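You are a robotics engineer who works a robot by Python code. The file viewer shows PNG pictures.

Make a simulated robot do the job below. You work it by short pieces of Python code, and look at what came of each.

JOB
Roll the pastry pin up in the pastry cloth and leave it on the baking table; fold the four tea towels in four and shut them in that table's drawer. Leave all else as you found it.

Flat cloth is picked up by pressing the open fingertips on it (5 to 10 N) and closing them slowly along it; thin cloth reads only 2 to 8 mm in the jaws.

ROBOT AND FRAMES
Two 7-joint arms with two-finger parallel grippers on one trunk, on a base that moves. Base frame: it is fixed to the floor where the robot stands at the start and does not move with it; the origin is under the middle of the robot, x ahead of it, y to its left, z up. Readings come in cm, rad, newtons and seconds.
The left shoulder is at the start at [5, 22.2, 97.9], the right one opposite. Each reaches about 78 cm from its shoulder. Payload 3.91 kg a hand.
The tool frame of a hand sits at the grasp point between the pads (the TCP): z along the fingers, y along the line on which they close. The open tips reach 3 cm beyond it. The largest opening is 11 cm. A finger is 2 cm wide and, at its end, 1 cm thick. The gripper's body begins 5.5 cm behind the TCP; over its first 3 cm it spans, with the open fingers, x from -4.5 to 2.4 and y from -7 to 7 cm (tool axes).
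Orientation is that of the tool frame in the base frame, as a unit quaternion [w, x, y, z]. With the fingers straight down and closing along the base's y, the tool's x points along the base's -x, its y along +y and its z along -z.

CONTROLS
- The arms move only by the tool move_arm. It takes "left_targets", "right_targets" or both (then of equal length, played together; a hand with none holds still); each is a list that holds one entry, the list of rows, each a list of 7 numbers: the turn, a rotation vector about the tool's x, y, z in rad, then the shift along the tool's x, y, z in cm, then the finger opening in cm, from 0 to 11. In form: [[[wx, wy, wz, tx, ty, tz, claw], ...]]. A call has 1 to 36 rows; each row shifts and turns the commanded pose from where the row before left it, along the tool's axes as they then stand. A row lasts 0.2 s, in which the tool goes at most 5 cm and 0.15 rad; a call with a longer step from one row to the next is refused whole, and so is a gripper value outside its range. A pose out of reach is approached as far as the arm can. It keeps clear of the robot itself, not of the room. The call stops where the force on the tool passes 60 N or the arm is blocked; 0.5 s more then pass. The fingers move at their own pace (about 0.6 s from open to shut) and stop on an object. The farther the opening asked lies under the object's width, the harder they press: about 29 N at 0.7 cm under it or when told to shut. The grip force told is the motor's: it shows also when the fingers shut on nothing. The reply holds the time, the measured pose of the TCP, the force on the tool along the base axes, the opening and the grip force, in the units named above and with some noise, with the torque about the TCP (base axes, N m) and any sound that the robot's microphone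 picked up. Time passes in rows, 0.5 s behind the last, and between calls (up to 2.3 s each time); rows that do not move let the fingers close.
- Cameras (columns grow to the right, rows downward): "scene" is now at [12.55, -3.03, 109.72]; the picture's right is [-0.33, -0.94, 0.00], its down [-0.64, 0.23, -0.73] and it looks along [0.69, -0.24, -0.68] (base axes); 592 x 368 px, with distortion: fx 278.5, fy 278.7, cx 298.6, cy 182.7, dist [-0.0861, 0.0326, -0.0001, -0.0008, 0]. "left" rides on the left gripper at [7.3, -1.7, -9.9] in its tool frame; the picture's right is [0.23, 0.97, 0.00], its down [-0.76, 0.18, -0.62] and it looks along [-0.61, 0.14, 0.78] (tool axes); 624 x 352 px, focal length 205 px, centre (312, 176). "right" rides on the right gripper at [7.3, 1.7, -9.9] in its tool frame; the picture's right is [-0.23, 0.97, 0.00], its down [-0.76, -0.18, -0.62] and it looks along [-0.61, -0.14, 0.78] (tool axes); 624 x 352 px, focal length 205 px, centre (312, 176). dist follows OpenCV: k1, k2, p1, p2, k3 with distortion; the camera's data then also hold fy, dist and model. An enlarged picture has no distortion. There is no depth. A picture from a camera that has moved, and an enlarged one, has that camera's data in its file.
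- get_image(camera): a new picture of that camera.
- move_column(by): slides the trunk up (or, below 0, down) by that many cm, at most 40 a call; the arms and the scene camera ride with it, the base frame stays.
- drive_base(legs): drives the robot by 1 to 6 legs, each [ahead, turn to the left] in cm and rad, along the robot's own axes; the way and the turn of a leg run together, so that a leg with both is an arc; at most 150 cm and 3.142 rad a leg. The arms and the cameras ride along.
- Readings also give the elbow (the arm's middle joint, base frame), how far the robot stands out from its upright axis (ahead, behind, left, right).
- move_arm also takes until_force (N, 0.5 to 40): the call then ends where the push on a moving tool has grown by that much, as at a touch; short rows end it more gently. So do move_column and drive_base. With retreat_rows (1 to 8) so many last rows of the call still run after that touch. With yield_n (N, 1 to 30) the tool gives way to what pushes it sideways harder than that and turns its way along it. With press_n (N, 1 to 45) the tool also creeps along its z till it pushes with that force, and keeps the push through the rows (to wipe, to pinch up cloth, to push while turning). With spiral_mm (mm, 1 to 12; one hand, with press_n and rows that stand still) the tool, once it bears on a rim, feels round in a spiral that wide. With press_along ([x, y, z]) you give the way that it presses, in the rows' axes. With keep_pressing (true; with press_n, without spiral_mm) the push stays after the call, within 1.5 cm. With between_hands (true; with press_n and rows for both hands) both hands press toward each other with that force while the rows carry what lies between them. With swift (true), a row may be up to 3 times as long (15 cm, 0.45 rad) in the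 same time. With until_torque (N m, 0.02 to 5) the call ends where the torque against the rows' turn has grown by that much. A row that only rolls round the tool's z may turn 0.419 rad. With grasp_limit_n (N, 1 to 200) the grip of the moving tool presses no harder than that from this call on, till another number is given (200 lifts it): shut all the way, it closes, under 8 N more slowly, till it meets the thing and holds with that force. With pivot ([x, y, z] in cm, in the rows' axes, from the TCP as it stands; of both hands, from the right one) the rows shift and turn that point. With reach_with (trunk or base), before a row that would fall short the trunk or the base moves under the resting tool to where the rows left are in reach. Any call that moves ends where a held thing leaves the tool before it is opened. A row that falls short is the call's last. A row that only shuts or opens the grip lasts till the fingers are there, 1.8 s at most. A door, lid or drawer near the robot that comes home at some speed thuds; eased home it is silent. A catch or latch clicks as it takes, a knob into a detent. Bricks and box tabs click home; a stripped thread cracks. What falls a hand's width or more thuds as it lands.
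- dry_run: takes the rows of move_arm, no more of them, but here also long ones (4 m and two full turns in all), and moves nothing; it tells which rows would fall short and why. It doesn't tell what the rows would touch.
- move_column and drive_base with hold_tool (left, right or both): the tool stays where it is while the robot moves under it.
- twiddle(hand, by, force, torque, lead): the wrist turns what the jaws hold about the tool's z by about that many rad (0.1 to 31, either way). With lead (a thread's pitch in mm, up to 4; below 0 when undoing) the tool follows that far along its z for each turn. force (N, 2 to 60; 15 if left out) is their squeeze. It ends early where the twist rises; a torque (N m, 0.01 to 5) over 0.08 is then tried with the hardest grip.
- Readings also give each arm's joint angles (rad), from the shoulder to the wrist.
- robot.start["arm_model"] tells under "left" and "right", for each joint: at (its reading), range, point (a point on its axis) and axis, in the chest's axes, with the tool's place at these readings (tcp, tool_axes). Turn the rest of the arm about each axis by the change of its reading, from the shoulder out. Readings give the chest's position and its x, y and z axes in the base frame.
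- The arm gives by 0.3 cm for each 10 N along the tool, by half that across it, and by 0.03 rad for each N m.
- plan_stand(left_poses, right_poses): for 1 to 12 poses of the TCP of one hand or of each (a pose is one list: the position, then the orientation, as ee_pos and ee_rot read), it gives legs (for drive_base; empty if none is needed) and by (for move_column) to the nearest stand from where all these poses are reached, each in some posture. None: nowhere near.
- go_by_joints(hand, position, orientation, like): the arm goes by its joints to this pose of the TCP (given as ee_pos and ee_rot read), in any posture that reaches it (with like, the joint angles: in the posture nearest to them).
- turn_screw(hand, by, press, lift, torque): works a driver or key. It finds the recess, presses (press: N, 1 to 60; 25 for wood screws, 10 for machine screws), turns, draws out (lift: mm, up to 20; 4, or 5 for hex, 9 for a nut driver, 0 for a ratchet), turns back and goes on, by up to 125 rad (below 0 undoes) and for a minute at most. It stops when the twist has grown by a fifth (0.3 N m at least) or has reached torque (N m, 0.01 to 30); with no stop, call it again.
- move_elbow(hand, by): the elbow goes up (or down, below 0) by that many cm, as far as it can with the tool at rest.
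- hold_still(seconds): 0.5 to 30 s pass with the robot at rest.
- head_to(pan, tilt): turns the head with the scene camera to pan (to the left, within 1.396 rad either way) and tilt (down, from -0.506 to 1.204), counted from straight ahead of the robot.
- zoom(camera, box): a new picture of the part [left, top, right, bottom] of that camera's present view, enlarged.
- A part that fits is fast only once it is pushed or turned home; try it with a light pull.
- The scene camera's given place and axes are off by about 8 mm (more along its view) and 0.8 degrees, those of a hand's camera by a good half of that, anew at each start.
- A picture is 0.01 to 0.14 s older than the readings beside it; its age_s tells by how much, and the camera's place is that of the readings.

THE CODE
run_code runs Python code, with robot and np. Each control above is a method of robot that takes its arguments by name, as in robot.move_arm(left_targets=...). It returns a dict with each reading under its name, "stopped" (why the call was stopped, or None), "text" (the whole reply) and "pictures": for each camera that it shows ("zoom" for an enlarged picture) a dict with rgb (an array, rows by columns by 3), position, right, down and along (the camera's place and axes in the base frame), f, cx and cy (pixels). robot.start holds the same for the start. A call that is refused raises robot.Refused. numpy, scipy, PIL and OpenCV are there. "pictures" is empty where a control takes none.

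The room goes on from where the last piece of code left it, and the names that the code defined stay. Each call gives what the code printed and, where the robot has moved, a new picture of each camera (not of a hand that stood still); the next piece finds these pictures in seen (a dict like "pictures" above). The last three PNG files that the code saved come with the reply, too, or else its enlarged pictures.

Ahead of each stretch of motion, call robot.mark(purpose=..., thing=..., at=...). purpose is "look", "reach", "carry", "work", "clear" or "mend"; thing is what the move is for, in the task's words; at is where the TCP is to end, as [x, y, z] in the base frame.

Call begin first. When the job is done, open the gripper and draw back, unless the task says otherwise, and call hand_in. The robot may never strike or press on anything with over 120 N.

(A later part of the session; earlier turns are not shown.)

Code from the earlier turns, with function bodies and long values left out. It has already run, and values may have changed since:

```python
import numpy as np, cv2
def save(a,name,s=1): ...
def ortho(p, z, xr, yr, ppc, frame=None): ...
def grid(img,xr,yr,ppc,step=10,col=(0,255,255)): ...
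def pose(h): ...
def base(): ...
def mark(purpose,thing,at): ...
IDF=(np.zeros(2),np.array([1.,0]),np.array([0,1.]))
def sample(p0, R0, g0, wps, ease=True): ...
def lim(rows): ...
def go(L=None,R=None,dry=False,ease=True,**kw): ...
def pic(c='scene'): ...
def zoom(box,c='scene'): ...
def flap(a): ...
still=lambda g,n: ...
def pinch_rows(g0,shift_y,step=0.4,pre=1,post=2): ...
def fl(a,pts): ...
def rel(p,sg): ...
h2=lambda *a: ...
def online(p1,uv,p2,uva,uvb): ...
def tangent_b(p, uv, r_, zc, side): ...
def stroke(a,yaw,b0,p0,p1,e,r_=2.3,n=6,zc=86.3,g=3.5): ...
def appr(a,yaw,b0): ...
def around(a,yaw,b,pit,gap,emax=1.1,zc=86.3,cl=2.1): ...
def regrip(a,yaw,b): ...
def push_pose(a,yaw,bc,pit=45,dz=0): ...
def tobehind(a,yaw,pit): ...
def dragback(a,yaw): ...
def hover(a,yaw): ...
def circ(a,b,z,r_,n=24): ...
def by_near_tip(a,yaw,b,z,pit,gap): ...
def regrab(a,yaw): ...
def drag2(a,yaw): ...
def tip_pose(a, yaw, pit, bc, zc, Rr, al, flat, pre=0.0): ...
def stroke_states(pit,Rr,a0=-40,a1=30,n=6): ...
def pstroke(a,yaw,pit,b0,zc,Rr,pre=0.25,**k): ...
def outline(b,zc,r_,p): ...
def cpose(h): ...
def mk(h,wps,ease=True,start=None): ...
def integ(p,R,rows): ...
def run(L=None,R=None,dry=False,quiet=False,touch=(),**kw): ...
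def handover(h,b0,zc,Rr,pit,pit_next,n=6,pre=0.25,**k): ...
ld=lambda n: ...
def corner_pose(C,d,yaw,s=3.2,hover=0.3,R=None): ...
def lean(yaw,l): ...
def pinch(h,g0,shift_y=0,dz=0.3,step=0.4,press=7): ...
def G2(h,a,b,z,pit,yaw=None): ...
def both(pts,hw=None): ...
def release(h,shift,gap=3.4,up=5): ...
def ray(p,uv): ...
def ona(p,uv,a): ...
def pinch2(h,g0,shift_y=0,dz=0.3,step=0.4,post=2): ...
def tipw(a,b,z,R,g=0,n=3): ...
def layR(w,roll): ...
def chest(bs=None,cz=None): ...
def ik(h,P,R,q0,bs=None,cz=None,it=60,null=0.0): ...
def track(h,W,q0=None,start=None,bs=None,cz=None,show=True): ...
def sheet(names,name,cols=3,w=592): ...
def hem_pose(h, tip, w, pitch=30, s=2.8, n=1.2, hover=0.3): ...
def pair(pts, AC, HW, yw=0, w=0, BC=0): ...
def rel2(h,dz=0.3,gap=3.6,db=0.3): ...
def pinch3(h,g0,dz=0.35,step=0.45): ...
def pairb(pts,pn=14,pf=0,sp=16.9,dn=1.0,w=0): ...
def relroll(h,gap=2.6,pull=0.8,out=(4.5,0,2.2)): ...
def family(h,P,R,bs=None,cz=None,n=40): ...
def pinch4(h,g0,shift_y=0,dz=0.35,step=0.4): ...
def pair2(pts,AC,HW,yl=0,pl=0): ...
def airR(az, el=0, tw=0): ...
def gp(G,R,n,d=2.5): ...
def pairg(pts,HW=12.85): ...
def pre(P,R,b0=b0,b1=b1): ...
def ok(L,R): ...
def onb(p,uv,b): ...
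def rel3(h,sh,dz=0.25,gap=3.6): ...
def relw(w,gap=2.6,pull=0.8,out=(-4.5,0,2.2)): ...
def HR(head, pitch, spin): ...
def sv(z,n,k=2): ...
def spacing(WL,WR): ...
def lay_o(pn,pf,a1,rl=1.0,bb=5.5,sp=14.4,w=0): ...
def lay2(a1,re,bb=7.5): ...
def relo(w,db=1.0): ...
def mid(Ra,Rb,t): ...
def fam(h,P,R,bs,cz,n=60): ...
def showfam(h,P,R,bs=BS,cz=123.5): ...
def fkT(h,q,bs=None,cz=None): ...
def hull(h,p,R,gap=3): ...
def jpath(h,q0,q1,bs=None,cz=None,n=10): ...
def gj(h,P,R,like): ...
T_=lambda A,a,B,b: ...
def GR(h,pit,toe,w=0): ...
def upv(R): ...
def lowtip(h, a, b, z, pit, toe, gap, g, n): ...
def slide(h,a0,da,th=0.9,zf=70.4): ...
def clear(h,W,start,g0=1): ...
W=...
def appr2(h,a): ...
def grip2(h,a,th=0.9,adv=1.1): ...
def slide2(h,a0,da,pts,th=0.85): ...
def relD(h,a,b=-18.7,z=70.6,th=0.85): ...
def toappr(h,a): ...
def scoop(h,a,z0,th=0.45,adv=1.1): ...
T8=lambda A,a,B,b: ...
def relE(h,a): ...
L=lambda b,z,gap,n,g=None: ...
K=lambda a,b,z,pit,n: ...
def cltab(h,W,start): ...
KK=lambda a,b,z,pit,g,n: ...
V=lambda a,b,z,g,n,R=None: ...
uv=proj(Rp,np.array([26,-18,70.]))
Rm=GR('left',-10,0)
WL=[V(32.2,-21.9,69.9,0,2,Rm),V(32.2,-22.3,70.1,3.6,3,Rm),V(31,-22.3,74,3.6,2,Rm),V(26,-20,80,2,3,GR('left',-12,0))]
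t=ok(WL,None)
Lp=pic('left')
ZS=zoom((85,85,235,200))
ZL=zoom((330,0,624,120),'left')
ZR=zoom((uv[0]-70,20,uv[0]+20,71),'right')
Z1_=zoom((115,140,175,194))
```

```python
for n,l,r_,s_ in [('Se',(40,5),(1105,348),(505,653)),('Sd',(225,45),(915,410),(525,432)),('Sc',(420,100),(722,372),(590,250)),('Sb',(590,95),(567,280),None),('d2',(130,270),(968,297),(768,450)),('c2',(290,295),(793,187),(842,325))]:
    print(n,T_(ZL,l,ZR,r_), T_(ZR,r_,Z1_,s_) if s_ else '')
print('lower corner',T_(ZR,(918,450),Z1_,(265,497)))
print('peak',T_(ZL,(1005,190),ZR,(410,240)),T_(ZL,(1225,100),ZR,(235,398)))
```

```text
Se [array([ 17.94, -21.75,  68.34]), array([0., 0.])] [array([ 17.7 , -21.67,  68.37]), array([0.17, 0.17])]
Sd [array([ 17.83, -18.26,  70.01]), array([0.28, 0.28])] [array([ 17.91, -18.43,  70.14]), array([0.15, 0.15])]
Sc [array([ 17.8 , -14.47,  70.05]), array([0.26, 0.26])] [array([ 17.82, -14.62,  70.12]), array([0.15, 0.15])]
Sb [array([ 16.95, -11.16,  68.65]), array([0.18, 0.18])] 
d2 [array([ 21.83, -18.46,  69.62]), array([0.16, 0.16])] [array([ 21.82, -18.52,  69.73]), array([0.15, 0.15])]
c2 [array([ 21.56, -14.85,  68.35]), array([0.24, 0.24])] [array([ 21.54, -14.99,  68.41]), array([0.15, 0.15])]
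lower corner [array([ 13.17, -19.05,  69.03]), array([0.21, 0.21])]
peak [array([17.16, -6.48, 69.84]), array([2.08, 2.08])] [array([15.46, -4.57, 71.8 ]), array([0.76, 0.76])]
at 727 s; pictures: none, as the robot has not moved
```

```python
Rm=GR('left',-18,0)
WL=[V(20.5,-22.8,72,0,4,Rm),V(19.8,-23.3,68.35,0,3,Rm)]
W2=[V(16.2,-22.4,68.35,0,6,Rm)]
t=ok(WL+W2,None); print(t,lim(mk('left',WL)),np.min(clear('left',WL+W2,pose('left')),0))
if t.startswith('every row'):
    mark('mend','red tea towel',W2[-1][0])
    r=go(WL,None)
    p,R=pose('left'); dn=R.T@np.array([0,0,-1.]); d=R.T@np.array([-3.6,0.9,0])/6
    rows=still(0,3)+[[0,0,0,*[float(v) for v in d],0]]*6
    r=run(rows,None,press_n=5,press_along=[float(v) for v in dn])
sv(pic('left'),'l0',2)
ZS=zoom((85,85,235,200)); sv(ZS,'z0',2)
```

```text
every row is in reach (7, 2.97, 0.036) [ 2.1  1.3 74.3]
stopped=None left joints allow a turn about the tool's z of: [1.745, -4.189] | stops so far: 1, the hardest at 64 N
l p=[19.8, -22.4, 71.2] z=[-0.01, -0.31, -0.95] y=[0.01, 0.95, -0.31] gap=0.00 gf=22.7 F=[-1.3, -0.5, 1.0] q=[1.41, 0.84, -2.11, 1.3, 1.79, -1.19, -1.19] el=[12.0, -38.0, 107.0]
r p=[68.0, -12.0, 97.0] z=[-0.88, 0.2, -0.43] y=[0.0, -0.91, -0.42] gap=5.04 gf=0.0 F=[-1.1, -1.5, -1.0] q=[1.07, 0.91, -1.07, 1.6, 2.16, -0.91, -1.51] el=[99.0, -40.0, 103.0]
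base=[55.308, -63.511, 0.001] chestz=111.3 t=729.3 out=[56.0, 29.0, 50.0, 52.0]
stopped=None left joints allow a turn about the tool's z of: [1.571, -4.363] | stops so far: 1, the hardest at 64 N
l p=[16.3, -21.5, 71.1] z=[-0.0, -0.31, -0.95] y=[0.01, 0.95, -0.31] gap=0.00 gf=23.2 F=[1.0, -1.1, 3.5] q=[1.38, 0.86, -2.08, 1.18, 1.81, -1.22, -1.32] el=[11.0, -38.0, 106.0]
r p=[68.0, -12.0, 97.0] z=[-0.88, 0.2, -0.43] y=[0.0, -0.91, -0.42] gap=5.04 gf=0.0 F=[-1.2, -1.5, -1.1] q=[1.07, 0.91, -1.07, 1.6, 2.16, -0.91, -1.51] el=[99.0, -40.0, 103.0]
base=[55.308, -63.511, 0.001] chestz=111.3 t=731.6 out=[56.0, 29.0, 50.0, 52.0]
at 732 s; pictures: scene, left, l0.png, z0.png
```

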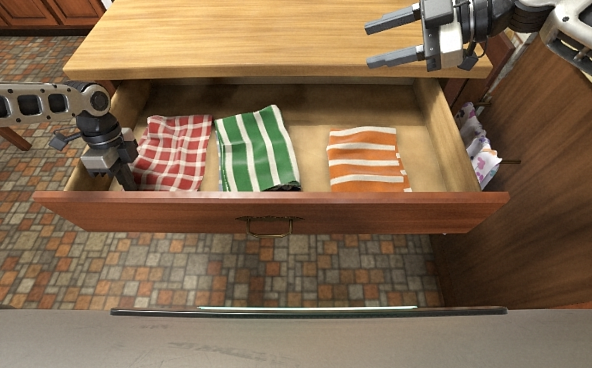

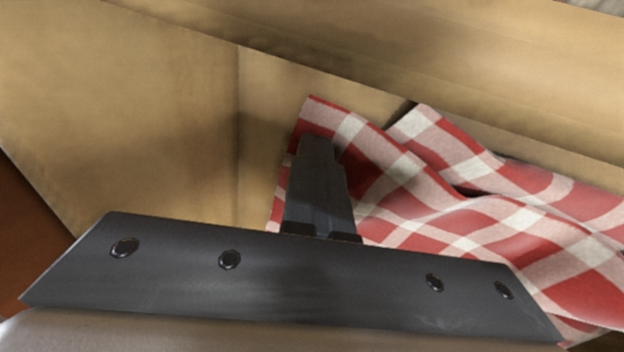

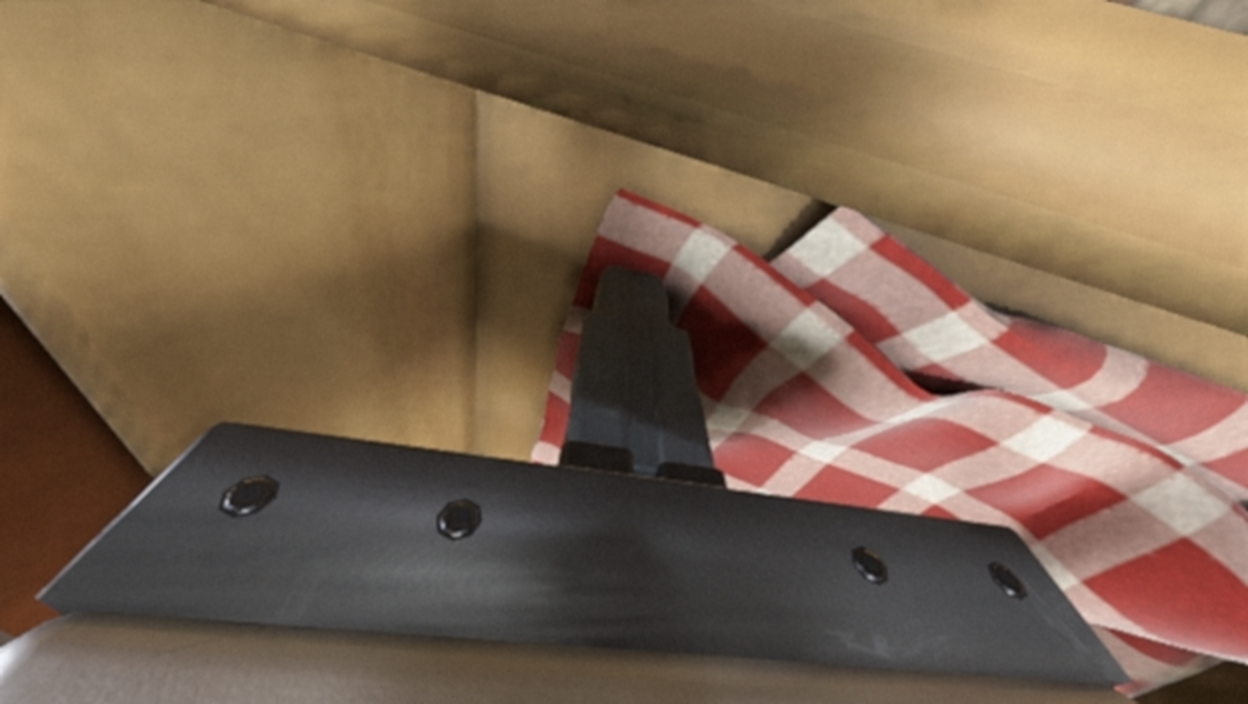

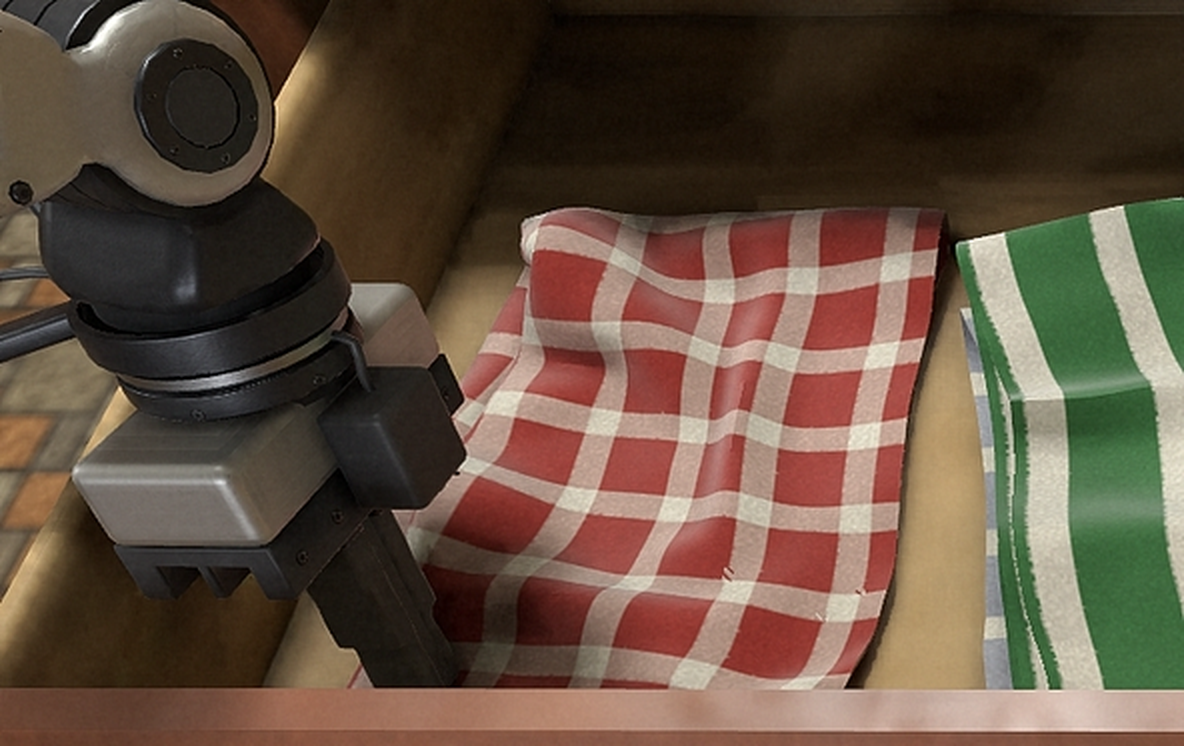

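```python
WL=[V(16.6,-22.2,72,0,2,Rm),V(21,-20,81,0,3,GR('left',-8,0)),V(27,-19,86,0,3,GR('left',4,0))]
t=ok(WL,None); print(t,lim(mk('left',WL)),np.min(clear('left',WL,pose('left')),0))
if t.startswith('every row'):
    mark('clear','red tea towel',WL[-1][0])
    r=go(WL,None)
Lp=pic('left'); sv(Lp,'l0',2)
ZS=zoom((85,85,235,200)); sv(ZS,'z0',2)
ZR=zoom((uv[0]-90,0,uv[0]+40,74),'right'); sv(ZR,'r0',1.6)
```

```text
every row is in reach (8, 3.87, 0.081) [ 3.   2.8 75.7]
stopped=None left joints allow a turn about the tool's z of: [2.094, -3.665] | stops so far: 1, the hardest at 64 N
l p=[26.9, -19.2, 88.7] z=[-0.01, 0.06, -1.0] y=[-0.0, 1.0, 0.06] gap=0.00 gf=22.6 F=[-0.9, -1.5, -1.2] q=[1.8, 1.01, -1.98, 1.84, 1.58, -1.29, -0.76] el=[8.0, -41.0, 114.0]
r p=[68.0, -12.0, 97.0] z=[-0.88, 0.2, -0.43] y=[0.0, -0.91, -0.42] gap=5.04 gf=0.2 F=[-0.1, -1.1, -0.5] q=[1.08, 0.91, -1.07, 1.6, 2.16, -0.91, -1.5] el=[99.0, -40.0, 103.0]
base=[55.308, -63.511, 0.001] chestz=111.2 t=733.7 out=[56.0, 29.0, 54.0, 52.0]
at 734 s; pictures: scene, left, l0.png, z0.png, r0.png
```

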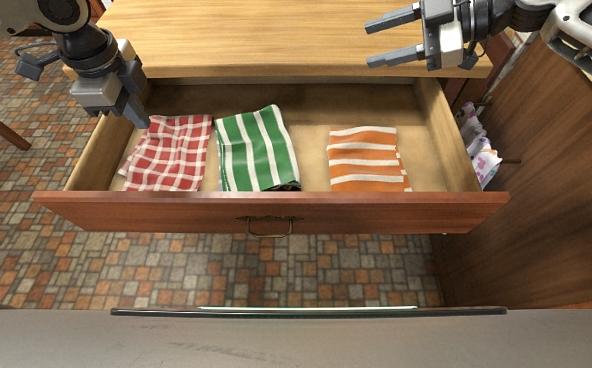

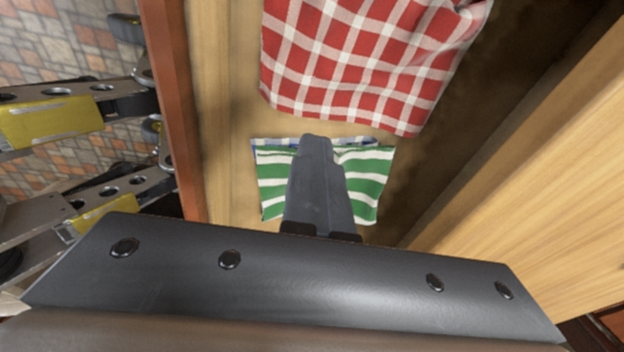

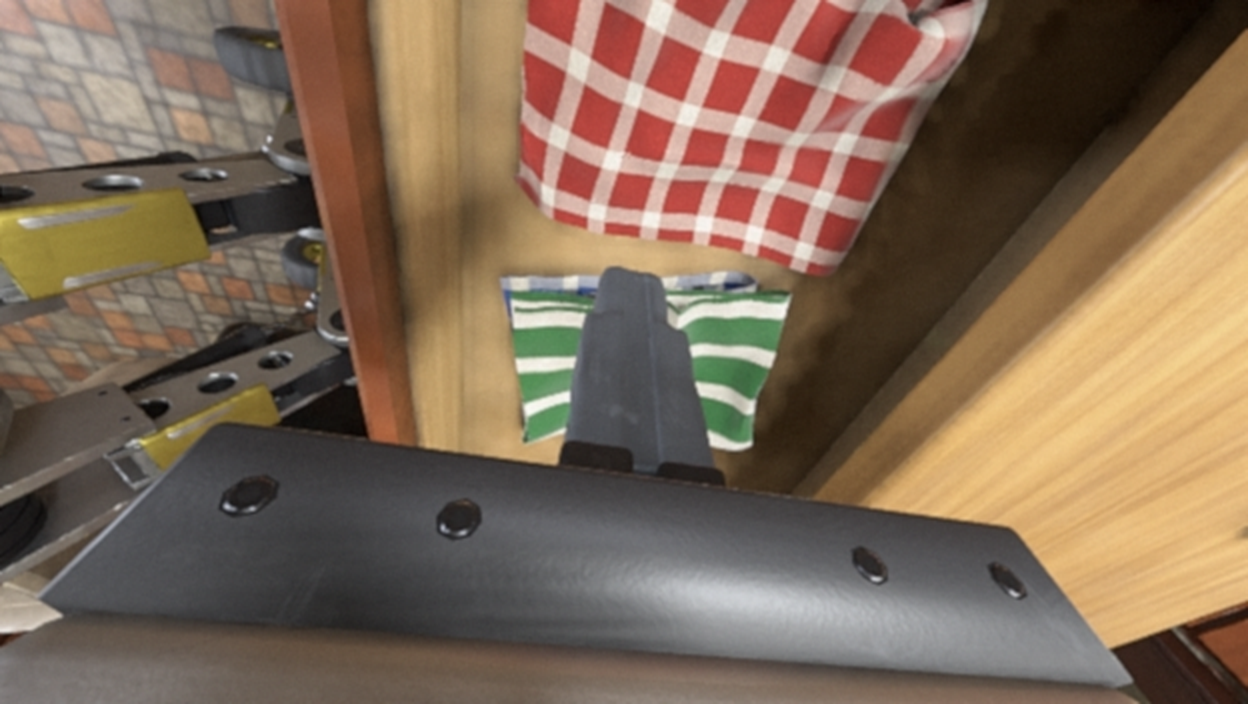

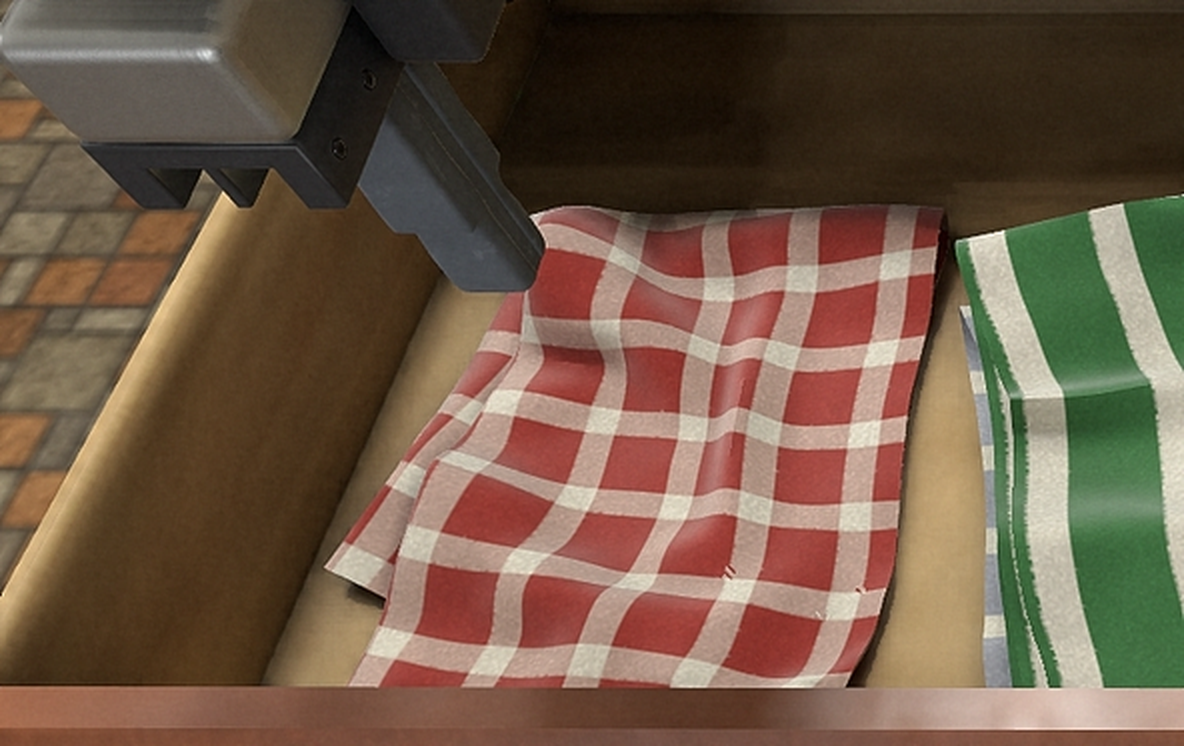

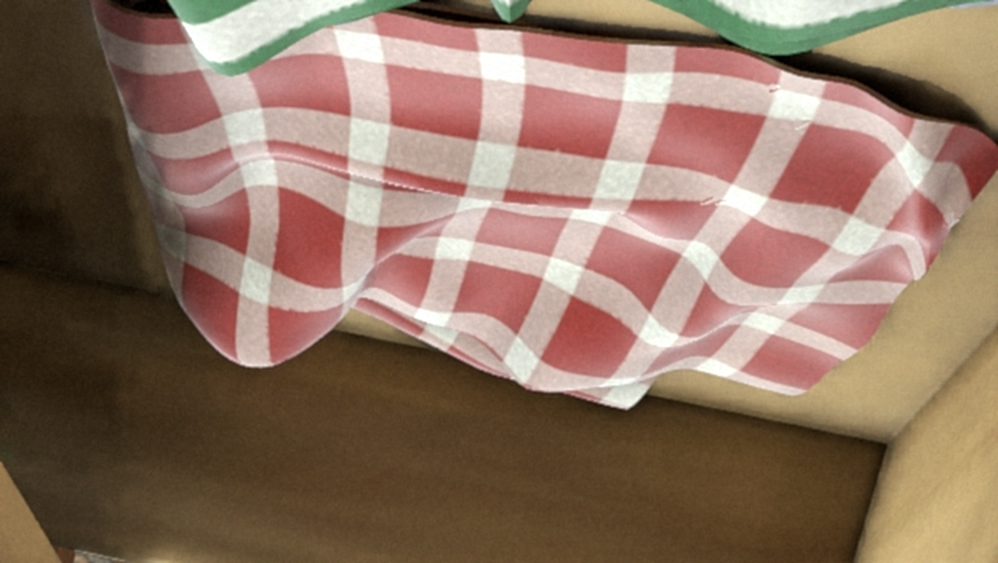

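```python
import inspect
S=pic('scene'); sv(S,'s.png',2)
print(pose('left'),pose('right'),base())
```

```text
(array([ 26.88630347, -19.16846331,  88.72      ]), array([[-0.99997484, -0.0036905 , -0.00605768],
       [-0.00407032,  0.99794576,  0.06393508],
       [ 0.00580929,  0.06395813, -0.99793567]])) (array([ 67.96890821, -11.99514556,  96.95      ]), array([[ 4.72576165e-01,  2.22843169e-04, -8.81289804e-01],
       [ 3.68281266e-01, -9.08548031e-01,  1.97254619e-01],
       [-8.00650159e-01, -4.17780356e-01, -4.29440213e-01]])) [ 5.53077770e+01 -6.35107573e+01  1.20367321e-03]
at 734 s; pictures: s.png.png
```

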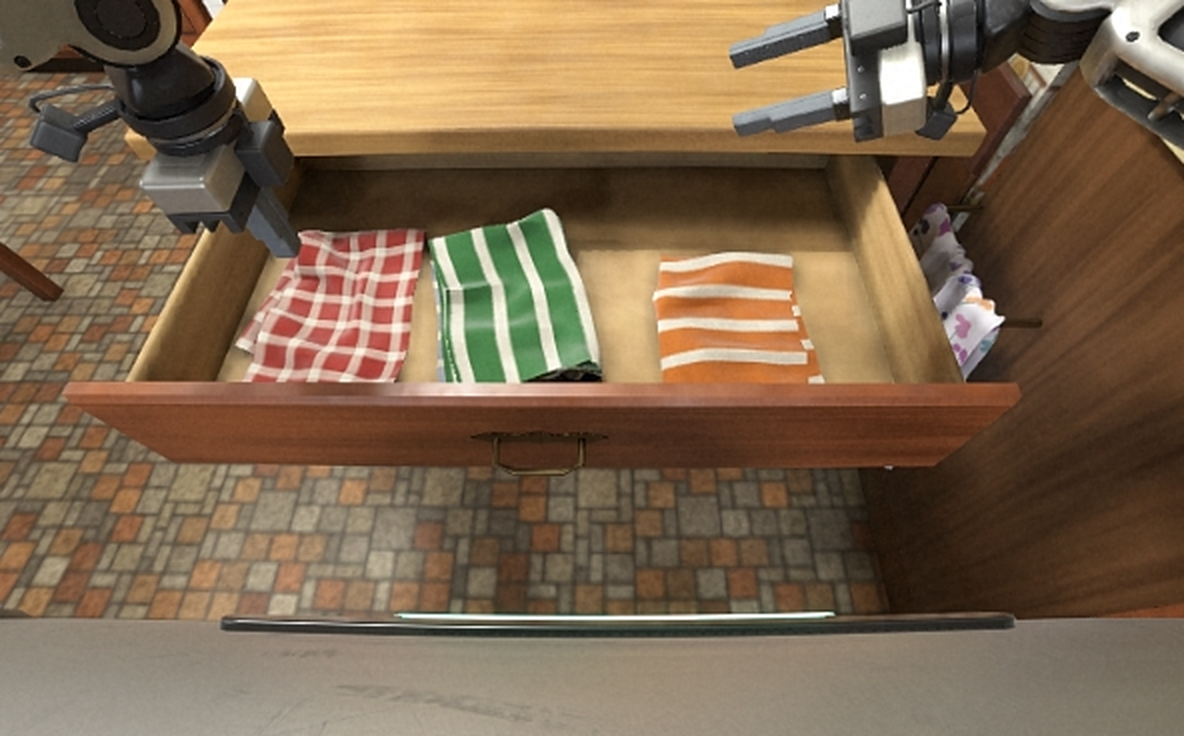

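```python
Z=zoom([100,85,320,205]); sv(Z,'z1',2)
Lc=pic('left'); sv(Lc,'l',2)
Z2=zoom([300,85,460,205]); sv(Z2,'z2',2)
```

```text
at 734 s; pictures: z1.png, l.png, z2.png
```

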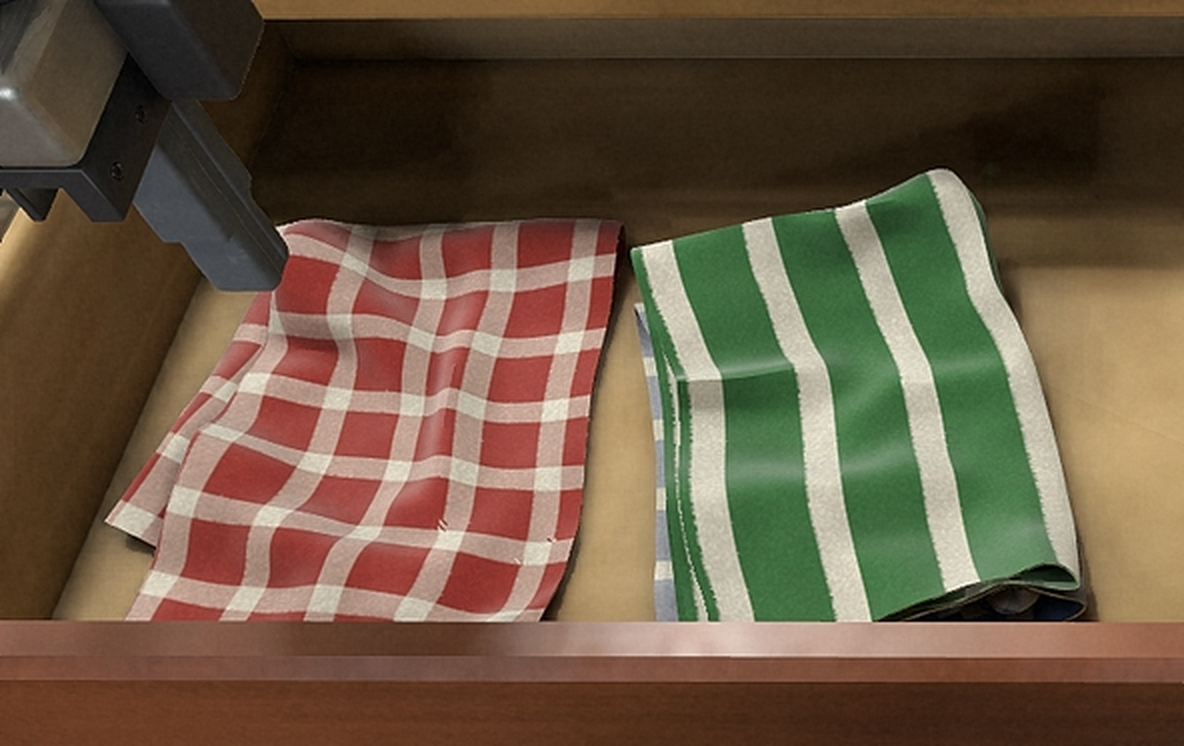

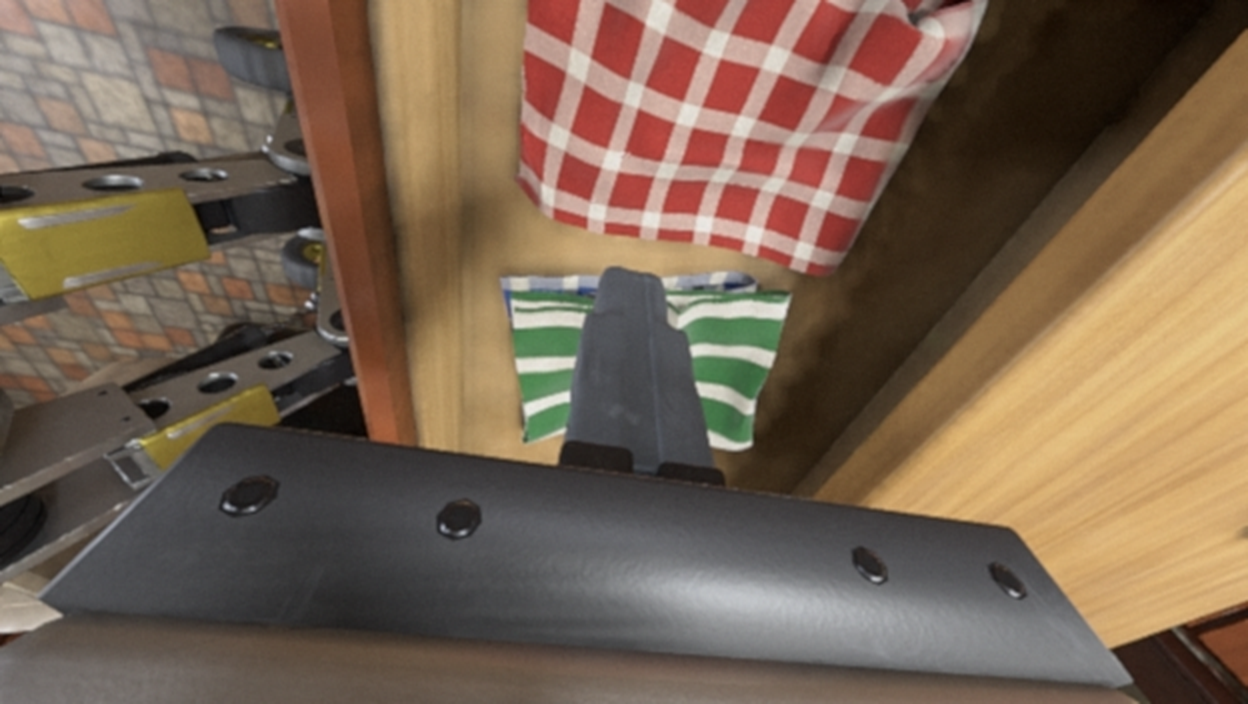

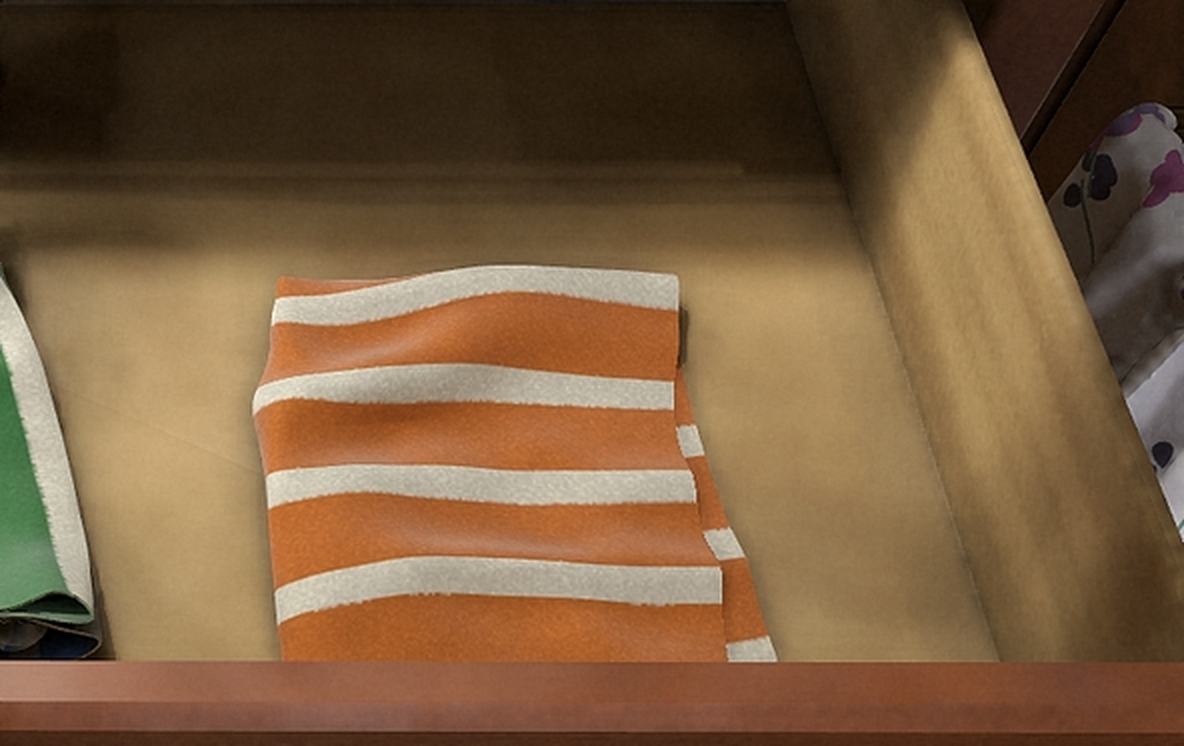

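```python
import os,glob
fs=sorted(glob.glob('*.png'),key=os.path.getmtime); print(len(fs),fs[-60:])
print([ (np.round(w[0],1),w[2],w[3]) for w in W])
Z=zoom([105,100,225,200]); 
xr=(5,40); yr=(-30,6)
save(grid(ortho(Z,69,xr,yr,24,IDF),xr,yr,24,5),'o1')
save(grid(ortho(Lc,69,xr,yr,24,IDF),xr,yr,24,5),'o2')
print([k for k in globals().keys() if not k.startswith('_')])
```

```text
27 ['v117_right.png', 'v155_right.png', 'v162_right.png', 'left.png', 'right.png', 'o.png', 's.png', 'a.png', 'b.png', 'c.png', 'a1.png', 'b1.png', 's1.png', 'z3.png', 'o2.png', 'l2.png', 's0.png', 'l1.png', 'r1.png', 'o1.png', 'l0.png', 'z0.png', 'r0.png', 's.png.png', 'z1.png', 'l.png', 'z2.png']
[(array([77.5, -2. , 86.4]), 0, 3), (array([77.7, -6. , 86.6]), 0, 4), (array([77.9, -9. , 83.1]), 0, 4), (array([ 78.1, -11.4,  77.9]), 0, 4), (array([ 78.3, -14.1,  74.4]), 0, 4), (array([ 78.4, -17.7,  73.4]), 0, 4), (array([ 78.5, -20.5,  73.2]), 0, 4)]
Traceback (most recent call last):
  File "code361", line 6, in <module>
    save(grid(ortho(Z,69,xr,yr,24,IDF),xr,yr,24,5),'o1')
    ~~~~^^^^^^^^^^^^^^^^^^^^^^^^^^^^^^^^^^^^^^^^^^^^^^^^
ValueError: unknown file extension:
at 734 s; pictures: 1191_zoom.png
```

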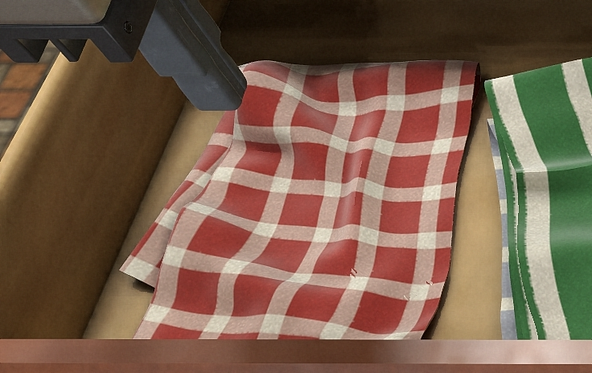

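```python
save(grid(ortho(Z,69,xr,yr,24,IDF),xr,yr,24,5),'o1.png')
save(grid(ortho(Lc,69,xr,yr,24,IDF),xr,yr,24,5),'o2.png')
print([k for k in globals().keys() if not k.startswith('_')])
```

```text
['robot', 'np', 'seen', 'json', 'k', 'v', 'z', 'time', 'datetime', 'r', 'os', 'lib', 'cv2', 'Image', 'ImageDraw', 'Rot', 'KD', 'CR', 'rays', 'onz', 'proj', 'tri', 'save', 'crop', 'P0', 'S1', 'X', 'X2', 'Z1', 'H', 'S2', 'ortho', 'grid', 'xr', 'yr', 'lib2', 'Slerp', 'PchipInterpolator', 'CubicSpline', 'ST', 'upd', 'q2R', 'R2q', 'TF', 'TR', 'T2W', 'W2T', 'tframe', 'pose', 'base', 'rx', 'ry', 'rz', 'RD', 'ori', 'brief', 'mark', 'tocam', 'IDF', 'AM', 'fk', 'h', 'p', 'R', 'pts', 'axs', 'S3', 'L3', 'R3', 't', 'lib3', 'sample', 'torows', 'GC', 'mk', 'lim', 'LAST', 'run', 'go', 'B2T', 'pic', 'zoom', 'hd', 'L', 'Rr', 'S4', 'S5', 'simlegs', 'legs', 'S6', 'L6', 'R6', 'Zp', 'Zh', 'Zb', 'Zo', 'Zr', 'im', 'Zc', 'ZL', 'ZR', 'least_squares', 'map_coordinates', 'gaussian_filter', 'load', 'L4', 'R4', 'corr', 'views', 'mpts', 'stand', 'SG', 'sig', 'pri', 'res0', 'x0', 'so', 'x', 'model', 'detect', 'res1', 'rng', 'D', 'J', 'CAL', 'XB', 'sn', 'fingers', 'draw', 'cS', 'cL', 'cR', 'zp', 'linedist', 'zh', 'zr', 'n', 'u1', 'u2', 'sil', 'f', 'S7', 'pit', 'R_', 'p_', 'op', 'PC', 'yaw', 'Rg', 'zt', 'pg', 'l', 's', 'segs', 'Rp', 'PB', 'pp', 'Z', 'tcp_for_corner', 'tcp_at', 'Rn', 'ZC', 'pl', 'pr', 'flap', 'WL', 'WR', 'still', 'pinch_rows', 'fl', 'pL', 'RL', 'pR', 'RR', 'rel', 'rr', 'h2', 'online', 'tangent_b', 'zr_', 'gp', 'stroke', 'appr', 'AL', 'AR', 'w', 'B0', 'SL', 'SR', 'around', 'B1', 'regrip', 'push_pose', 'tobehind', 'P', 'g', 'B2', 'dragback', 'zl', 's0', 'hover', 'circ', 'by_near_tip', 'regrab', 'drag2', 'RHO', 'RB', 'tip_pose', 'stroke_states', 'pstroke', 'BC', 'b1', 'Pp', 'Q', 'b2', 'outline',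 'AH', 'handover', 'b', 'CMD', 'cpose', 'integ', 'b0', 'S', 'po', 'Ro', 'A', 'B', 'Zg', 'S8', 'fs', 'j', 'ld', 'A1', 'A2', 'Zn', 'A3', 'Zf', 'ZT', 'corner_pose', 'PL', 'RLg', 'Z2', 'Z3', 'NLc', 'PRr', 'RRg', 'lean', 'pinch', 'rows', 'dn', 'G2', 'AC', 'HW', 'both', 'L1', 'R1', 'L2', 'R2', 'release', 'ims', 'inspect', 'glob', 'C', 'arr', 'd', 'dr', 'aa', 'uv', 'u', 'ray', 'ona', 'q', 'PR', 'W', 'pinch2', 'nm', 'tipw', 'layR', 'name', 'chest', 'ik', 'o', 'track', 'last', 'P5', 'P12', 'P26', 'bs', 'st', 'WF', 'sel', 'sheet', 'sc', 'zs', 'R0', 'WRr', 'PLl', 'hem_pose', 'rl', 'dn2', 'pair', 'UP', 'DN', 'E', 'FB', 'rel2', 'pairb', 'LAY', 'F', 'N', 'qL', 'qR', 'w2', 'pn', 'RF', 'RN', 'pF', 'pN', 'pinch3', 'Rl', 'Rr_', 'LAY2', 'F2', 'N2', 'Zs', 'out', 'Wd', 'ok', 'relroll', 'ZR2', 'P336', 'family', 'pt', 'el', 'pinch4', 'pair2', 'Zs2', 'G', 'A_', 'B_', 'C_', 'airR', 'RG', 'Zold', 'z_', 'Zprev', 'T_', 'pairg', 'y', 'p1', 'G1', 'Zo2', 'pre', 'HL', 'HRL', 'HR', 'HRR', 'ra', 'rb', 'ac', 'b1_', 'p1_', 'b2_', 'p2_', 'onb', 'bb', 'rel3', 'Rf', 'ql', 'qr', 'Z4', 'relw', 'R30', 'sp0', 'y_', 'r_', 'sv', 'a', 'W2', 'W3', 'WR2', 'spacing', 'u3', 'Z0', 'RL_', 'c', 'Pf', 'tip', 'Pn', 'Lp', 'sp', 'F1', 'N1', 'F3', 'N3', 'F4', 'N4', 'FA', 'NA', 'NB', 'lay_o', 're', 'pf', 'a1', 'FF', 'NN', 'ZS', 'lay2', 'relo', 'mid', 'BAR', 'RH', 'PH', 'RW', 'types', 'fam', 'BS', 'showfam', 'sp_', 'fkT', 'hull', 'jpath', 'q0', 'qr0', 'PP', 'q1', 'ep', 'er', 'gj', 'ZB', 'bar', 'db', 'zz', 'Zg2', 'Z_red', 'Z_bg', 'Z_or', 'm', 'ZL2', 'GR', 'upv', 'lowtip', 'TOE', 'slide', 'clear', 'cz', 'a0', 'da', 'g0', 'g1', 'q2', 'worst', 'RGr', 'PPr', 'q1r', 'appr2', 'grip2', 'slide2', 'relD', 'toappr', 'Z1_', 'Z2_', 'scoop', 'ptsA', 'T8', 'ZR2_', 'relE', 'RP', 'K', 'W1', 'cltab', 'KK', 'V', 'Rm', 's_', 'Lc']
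at 734 s; pictures: o1.png, o2.png
```

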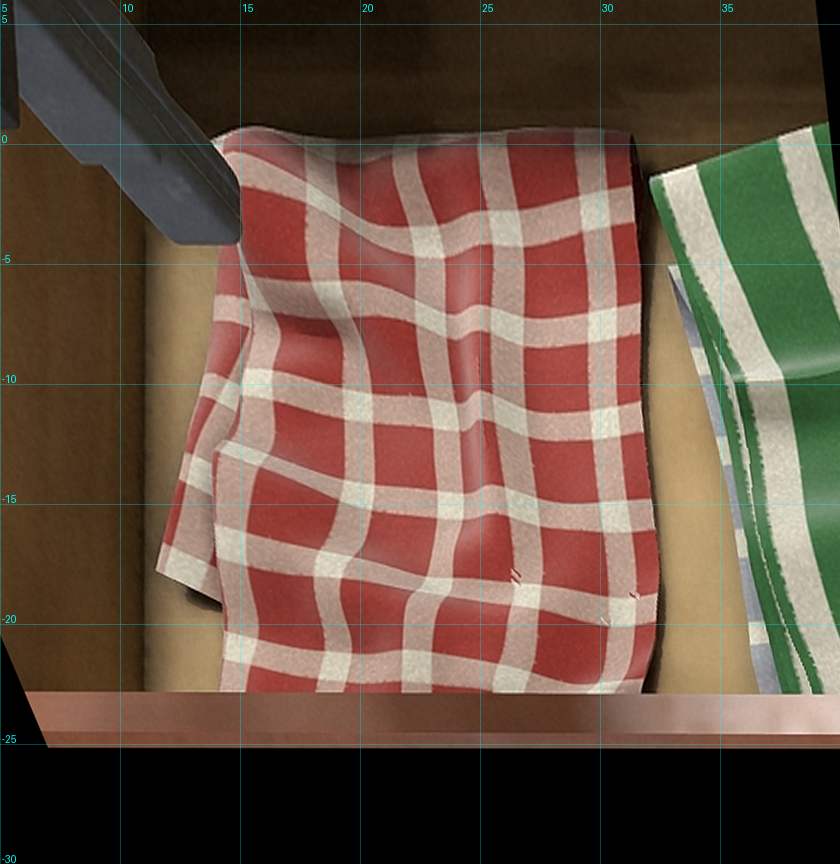

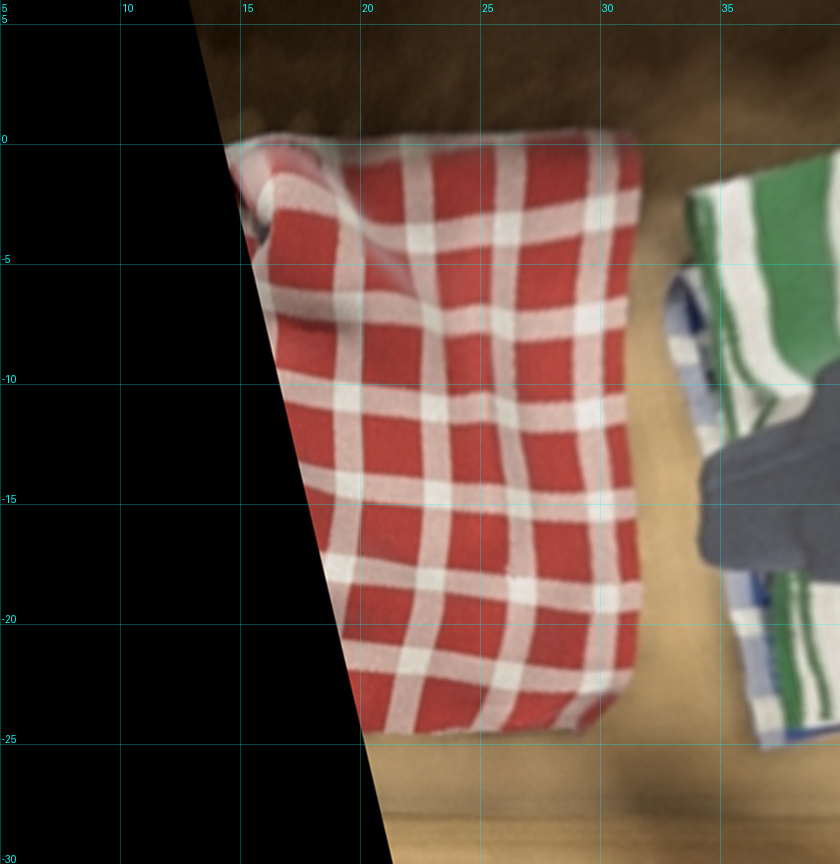

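```python
def face(b,z,pit,n,a=39.0,g=0):
    # closed fingertips: their upper edge touches (b,z)
    R=HR(0,pit,90); up=np.array([0,np.cos(np.radians(pit)),np.sin(np.radians(pit))])
    tip=np.array([a,b,z])-up*1.0
    return (tip-3*R[:,2],R,g,n)
WP=[face(-26.0,85.8,13,3,a=30.5),face(-32.2,84.0,24,3,a=35),face(-33.4,78.0,34,3,a=38.3),face(-32.6,74.6,38,3),face(-30.6,74.2,39,3),
    face(-25,74.2,43,4),face(-15,74.2,52,5),face(-5,74.2,61,5),face(1.3,74.2,64,5)]
print(ok(WP,None)); print(lim(mk('left',WP)))
print(clear('left',WP[:5],pose('left')))
print(cltab('left',WP+[face(4.3,74.2,64,2)],pose('left')))
track('left',WP+[face(4.3,74.2,64,2)])
for P,Rn,g in sample(*pose('left'),0,WP): print(np.round(P+3*Rn[:,2],1),end=' ')
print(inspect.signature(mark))
```

```text
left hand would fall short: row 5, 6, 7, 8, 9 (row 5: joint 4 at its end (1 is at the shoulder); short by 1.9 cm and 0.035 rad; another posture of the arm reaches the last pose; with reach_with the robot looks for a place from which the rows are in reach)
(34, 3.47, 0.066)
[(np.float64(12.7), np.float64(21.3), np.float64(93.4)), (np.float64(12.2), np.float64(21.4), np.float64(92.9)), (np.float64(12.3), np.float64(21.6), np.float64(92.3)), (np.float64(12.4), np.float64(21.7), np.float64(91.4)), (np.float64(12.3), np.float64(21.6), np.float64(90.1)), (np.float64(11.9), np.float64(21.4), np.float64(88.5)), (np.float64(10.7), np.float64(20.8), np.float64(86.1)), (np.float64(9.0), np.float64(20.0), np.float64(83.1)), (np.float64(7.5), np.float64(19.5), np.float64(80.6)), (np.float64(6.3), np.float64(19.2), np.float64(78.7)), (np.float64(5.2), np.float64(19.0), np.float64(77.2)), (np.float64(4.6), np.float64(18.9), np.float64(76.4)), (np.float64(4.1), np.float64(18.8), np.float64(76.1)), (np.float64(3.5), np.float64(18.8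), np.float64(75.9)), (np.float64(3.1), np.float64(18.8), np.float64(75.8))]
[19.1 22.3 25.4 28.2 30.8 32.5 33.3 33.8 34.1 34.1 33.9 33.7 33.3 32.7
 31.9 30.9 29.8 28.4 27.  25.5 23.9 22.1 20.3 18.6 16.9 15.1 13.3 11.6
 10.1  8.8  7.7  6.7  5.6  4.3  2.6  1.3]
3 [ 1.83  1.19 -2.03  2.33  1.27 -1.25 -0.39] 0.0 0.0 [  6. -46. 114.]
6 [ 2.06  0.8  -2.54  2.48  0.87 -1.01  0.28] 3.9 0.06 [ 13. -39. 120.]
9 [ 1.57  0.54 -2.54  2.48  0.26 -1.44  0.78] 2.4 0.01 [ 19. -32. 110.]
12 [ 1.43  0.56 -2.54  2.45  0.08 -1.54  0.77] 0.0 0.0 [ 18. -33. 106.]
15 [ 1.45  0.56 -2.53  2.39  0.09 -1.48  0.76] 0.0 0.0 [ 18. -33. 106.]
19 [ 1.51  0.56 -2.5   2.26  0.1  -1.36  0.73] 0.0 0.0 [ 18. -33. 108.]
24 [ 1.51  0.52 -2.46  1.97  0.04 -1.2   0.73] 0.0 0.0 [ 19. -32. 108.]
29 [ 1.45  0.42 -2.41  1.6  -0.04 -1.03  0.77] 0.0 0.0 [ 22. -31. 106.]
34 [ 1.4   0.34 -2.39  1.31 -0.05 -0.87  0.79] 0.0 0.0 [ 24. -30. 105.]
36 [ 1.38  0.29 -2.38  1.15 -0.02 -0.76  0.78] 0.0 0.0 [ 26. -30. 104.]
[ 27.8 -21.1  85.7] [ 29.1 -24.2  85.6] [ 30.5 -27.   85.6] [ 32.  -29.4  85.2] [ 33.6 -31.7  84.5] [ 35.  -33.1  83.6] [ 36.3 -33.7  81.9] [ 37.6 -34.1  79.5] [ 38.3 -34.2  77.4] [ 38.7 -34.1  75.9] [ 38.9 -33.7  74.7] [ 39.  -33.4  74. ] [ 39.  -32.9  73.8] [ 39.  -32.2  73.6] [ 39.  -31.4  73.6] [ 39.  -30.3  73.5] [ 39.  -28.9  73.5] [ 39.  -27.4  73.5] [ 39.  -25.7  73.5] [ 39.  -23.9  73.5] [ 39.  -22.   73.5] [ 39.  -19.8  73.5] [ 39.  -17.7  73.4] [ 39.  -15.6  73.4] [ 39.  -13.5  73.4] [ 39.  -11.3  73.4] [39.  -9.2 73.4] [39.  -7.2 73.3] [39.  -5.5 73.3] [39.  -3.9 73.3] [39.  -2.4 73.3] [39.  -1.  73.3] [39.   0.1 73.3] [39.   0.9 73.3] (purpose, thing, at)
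at 734 s; pictures: scene
```

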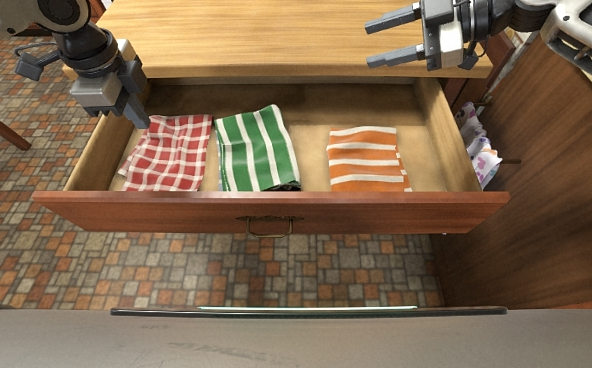

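```python
def path(p1,p2,p3,p4,a=39.5):
    return [face(-25.5,85.0,p1,3,a=32),face(-31.8,82.8,p2,3,a=37),face(-33.0,78.0,p3,3,a=a-0.4),face(-32.4,74.8,p4,3,a=a),face(-30.6,74.2,p4+4,3,a=a),
    face(-25,74.2,p4+12,4,a=a),face(-15,74.2,50,5,a=a),face(-5,74.2,61,5,a=a),face(1.3,74.2,64,5,a=a)]
for ps in[(5,8,18,27),(6,11,21,28),(8,14,24,30),(3,4,15,25)]:
    WP=path(*ps); print(ps,ok(WP,None),lim(mk('left',WP)))
    print([float(c[0]) for c in clear('left',WP[:5],pose('left'))])
WP=path(5,8,18,27); track('left',WP)
for P,Rn,g in sample(*pose('left'),0,WP[:5]): print(np.round(P+3*Rn[:,2],1),end=' ')
```

```text
(5, 8, 18, 27) every row is in reach (34, 3.44, 0.066)
[12.8, 12.5, 12.3, 11.9, 11.4, 10.7, 9.4, 7.9, 6.5, 5.3, 4.4, 3.8, 3.4, 2.9, 2.6]
(6, 11, 21, 28) every row is in reach (34, 3.46, 0.065)
[12.8, 12.4, 12.2, 11.8, 11.4, 10.7, 9.5, 8.0, 6.6, 5.5, 4.5, 3.9, 3.5, 3.0, 2.7]
(8, 14, 24, 30) left hand would fall short: row 7, 8 (row 7: joint 4 at its end (1 is at the shoulder); short by 1.6 cm and 0.052 rad; another posture of the arm reaches the last pose; with reach_with the robot looks for a place from which the rows are in reach) (34, 3.49, 0.065)
[12.7, 12.2, 12.0, 11.7, 11.3, 10.7, 9.5, 8.1, 6.8, 5.6, 4.6, 4.0, 3.6, 3.1, 2.8]
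(3, 4, 15, 25) every row is in reach (34, 3.41, 0.077)
[12.9, 12.7, 12.5, 12.1, 11.5, 10.6, 9.3, 7.7, 6.4, 5.2, 4.2, 3.7, 3.3, 2.8, 2.6]
3 [ 1.81  1.06 -2.01  2.19  1.45 -1.28 -0.44] 0.0 0.0 [  8. -43. 114.]
6 [ 1.73  0.96 -2.05  2.44  1.21 -1.27 -0.03] 0.0 0.0 [ 10. -40. 113.]
9 [ 1.69  0.71 -2.34  2.48  0.72 -1.2   0.42] 0.2 0.0 [ 15. -35. 113.]
12 [ 1.51  0.65 -2.4   2.44  0.37 -1.34  0.59] 0.0 0.0 [ 16. -34. 108.]
15 [ 1.48  0.63 -2.41  2.39  0.29 -1.35  0.61] 0.0 0.0 [ 16. -34. 108.]
19 [ 1.48  0.62 -2.41  2.26  0.19 -1.31  0.61] 0.0 0.0 [ 17. -34. 108.]
24 [ 1.47  0.56 -2.37  1.97  0.08 -1.18  0.62] 0.0 0.0 [ 18. -33. 107.]
29 [ 1.4   0.46 -2.32  1.6  -0.05 -1.04  0.69] 0.0 0.0 [ 21. -32. 105.]
34 [ 1.36  0.37 -2.29  1.31 -0.07 -0.87  0.71] 0.0 0.0 [ 24. -31. 104.]
[ 28.2 -21.   85.5] [ 30.1 -23.8  85.3] [ 32.  -26.5  84.9] [ 33.8 -29.   84.4] [ 35.6 -31.3  83.6] [ 37.  -32.8  82.7] [ 37.9 -33.5  81.2] [ 38.7 -33.9  79.3] [ 39.1 -34.   77.7] [ 39.3 -33.8  76.3] [ 39.4 -33.5  75.1] [ 39.5 -33.3  74.3] [ 39.5 -32.8  74. ] [ 39.5 -32.   73.8] [ 39.5 -31.5  73.7]
at 734 s; pictures: scene
```

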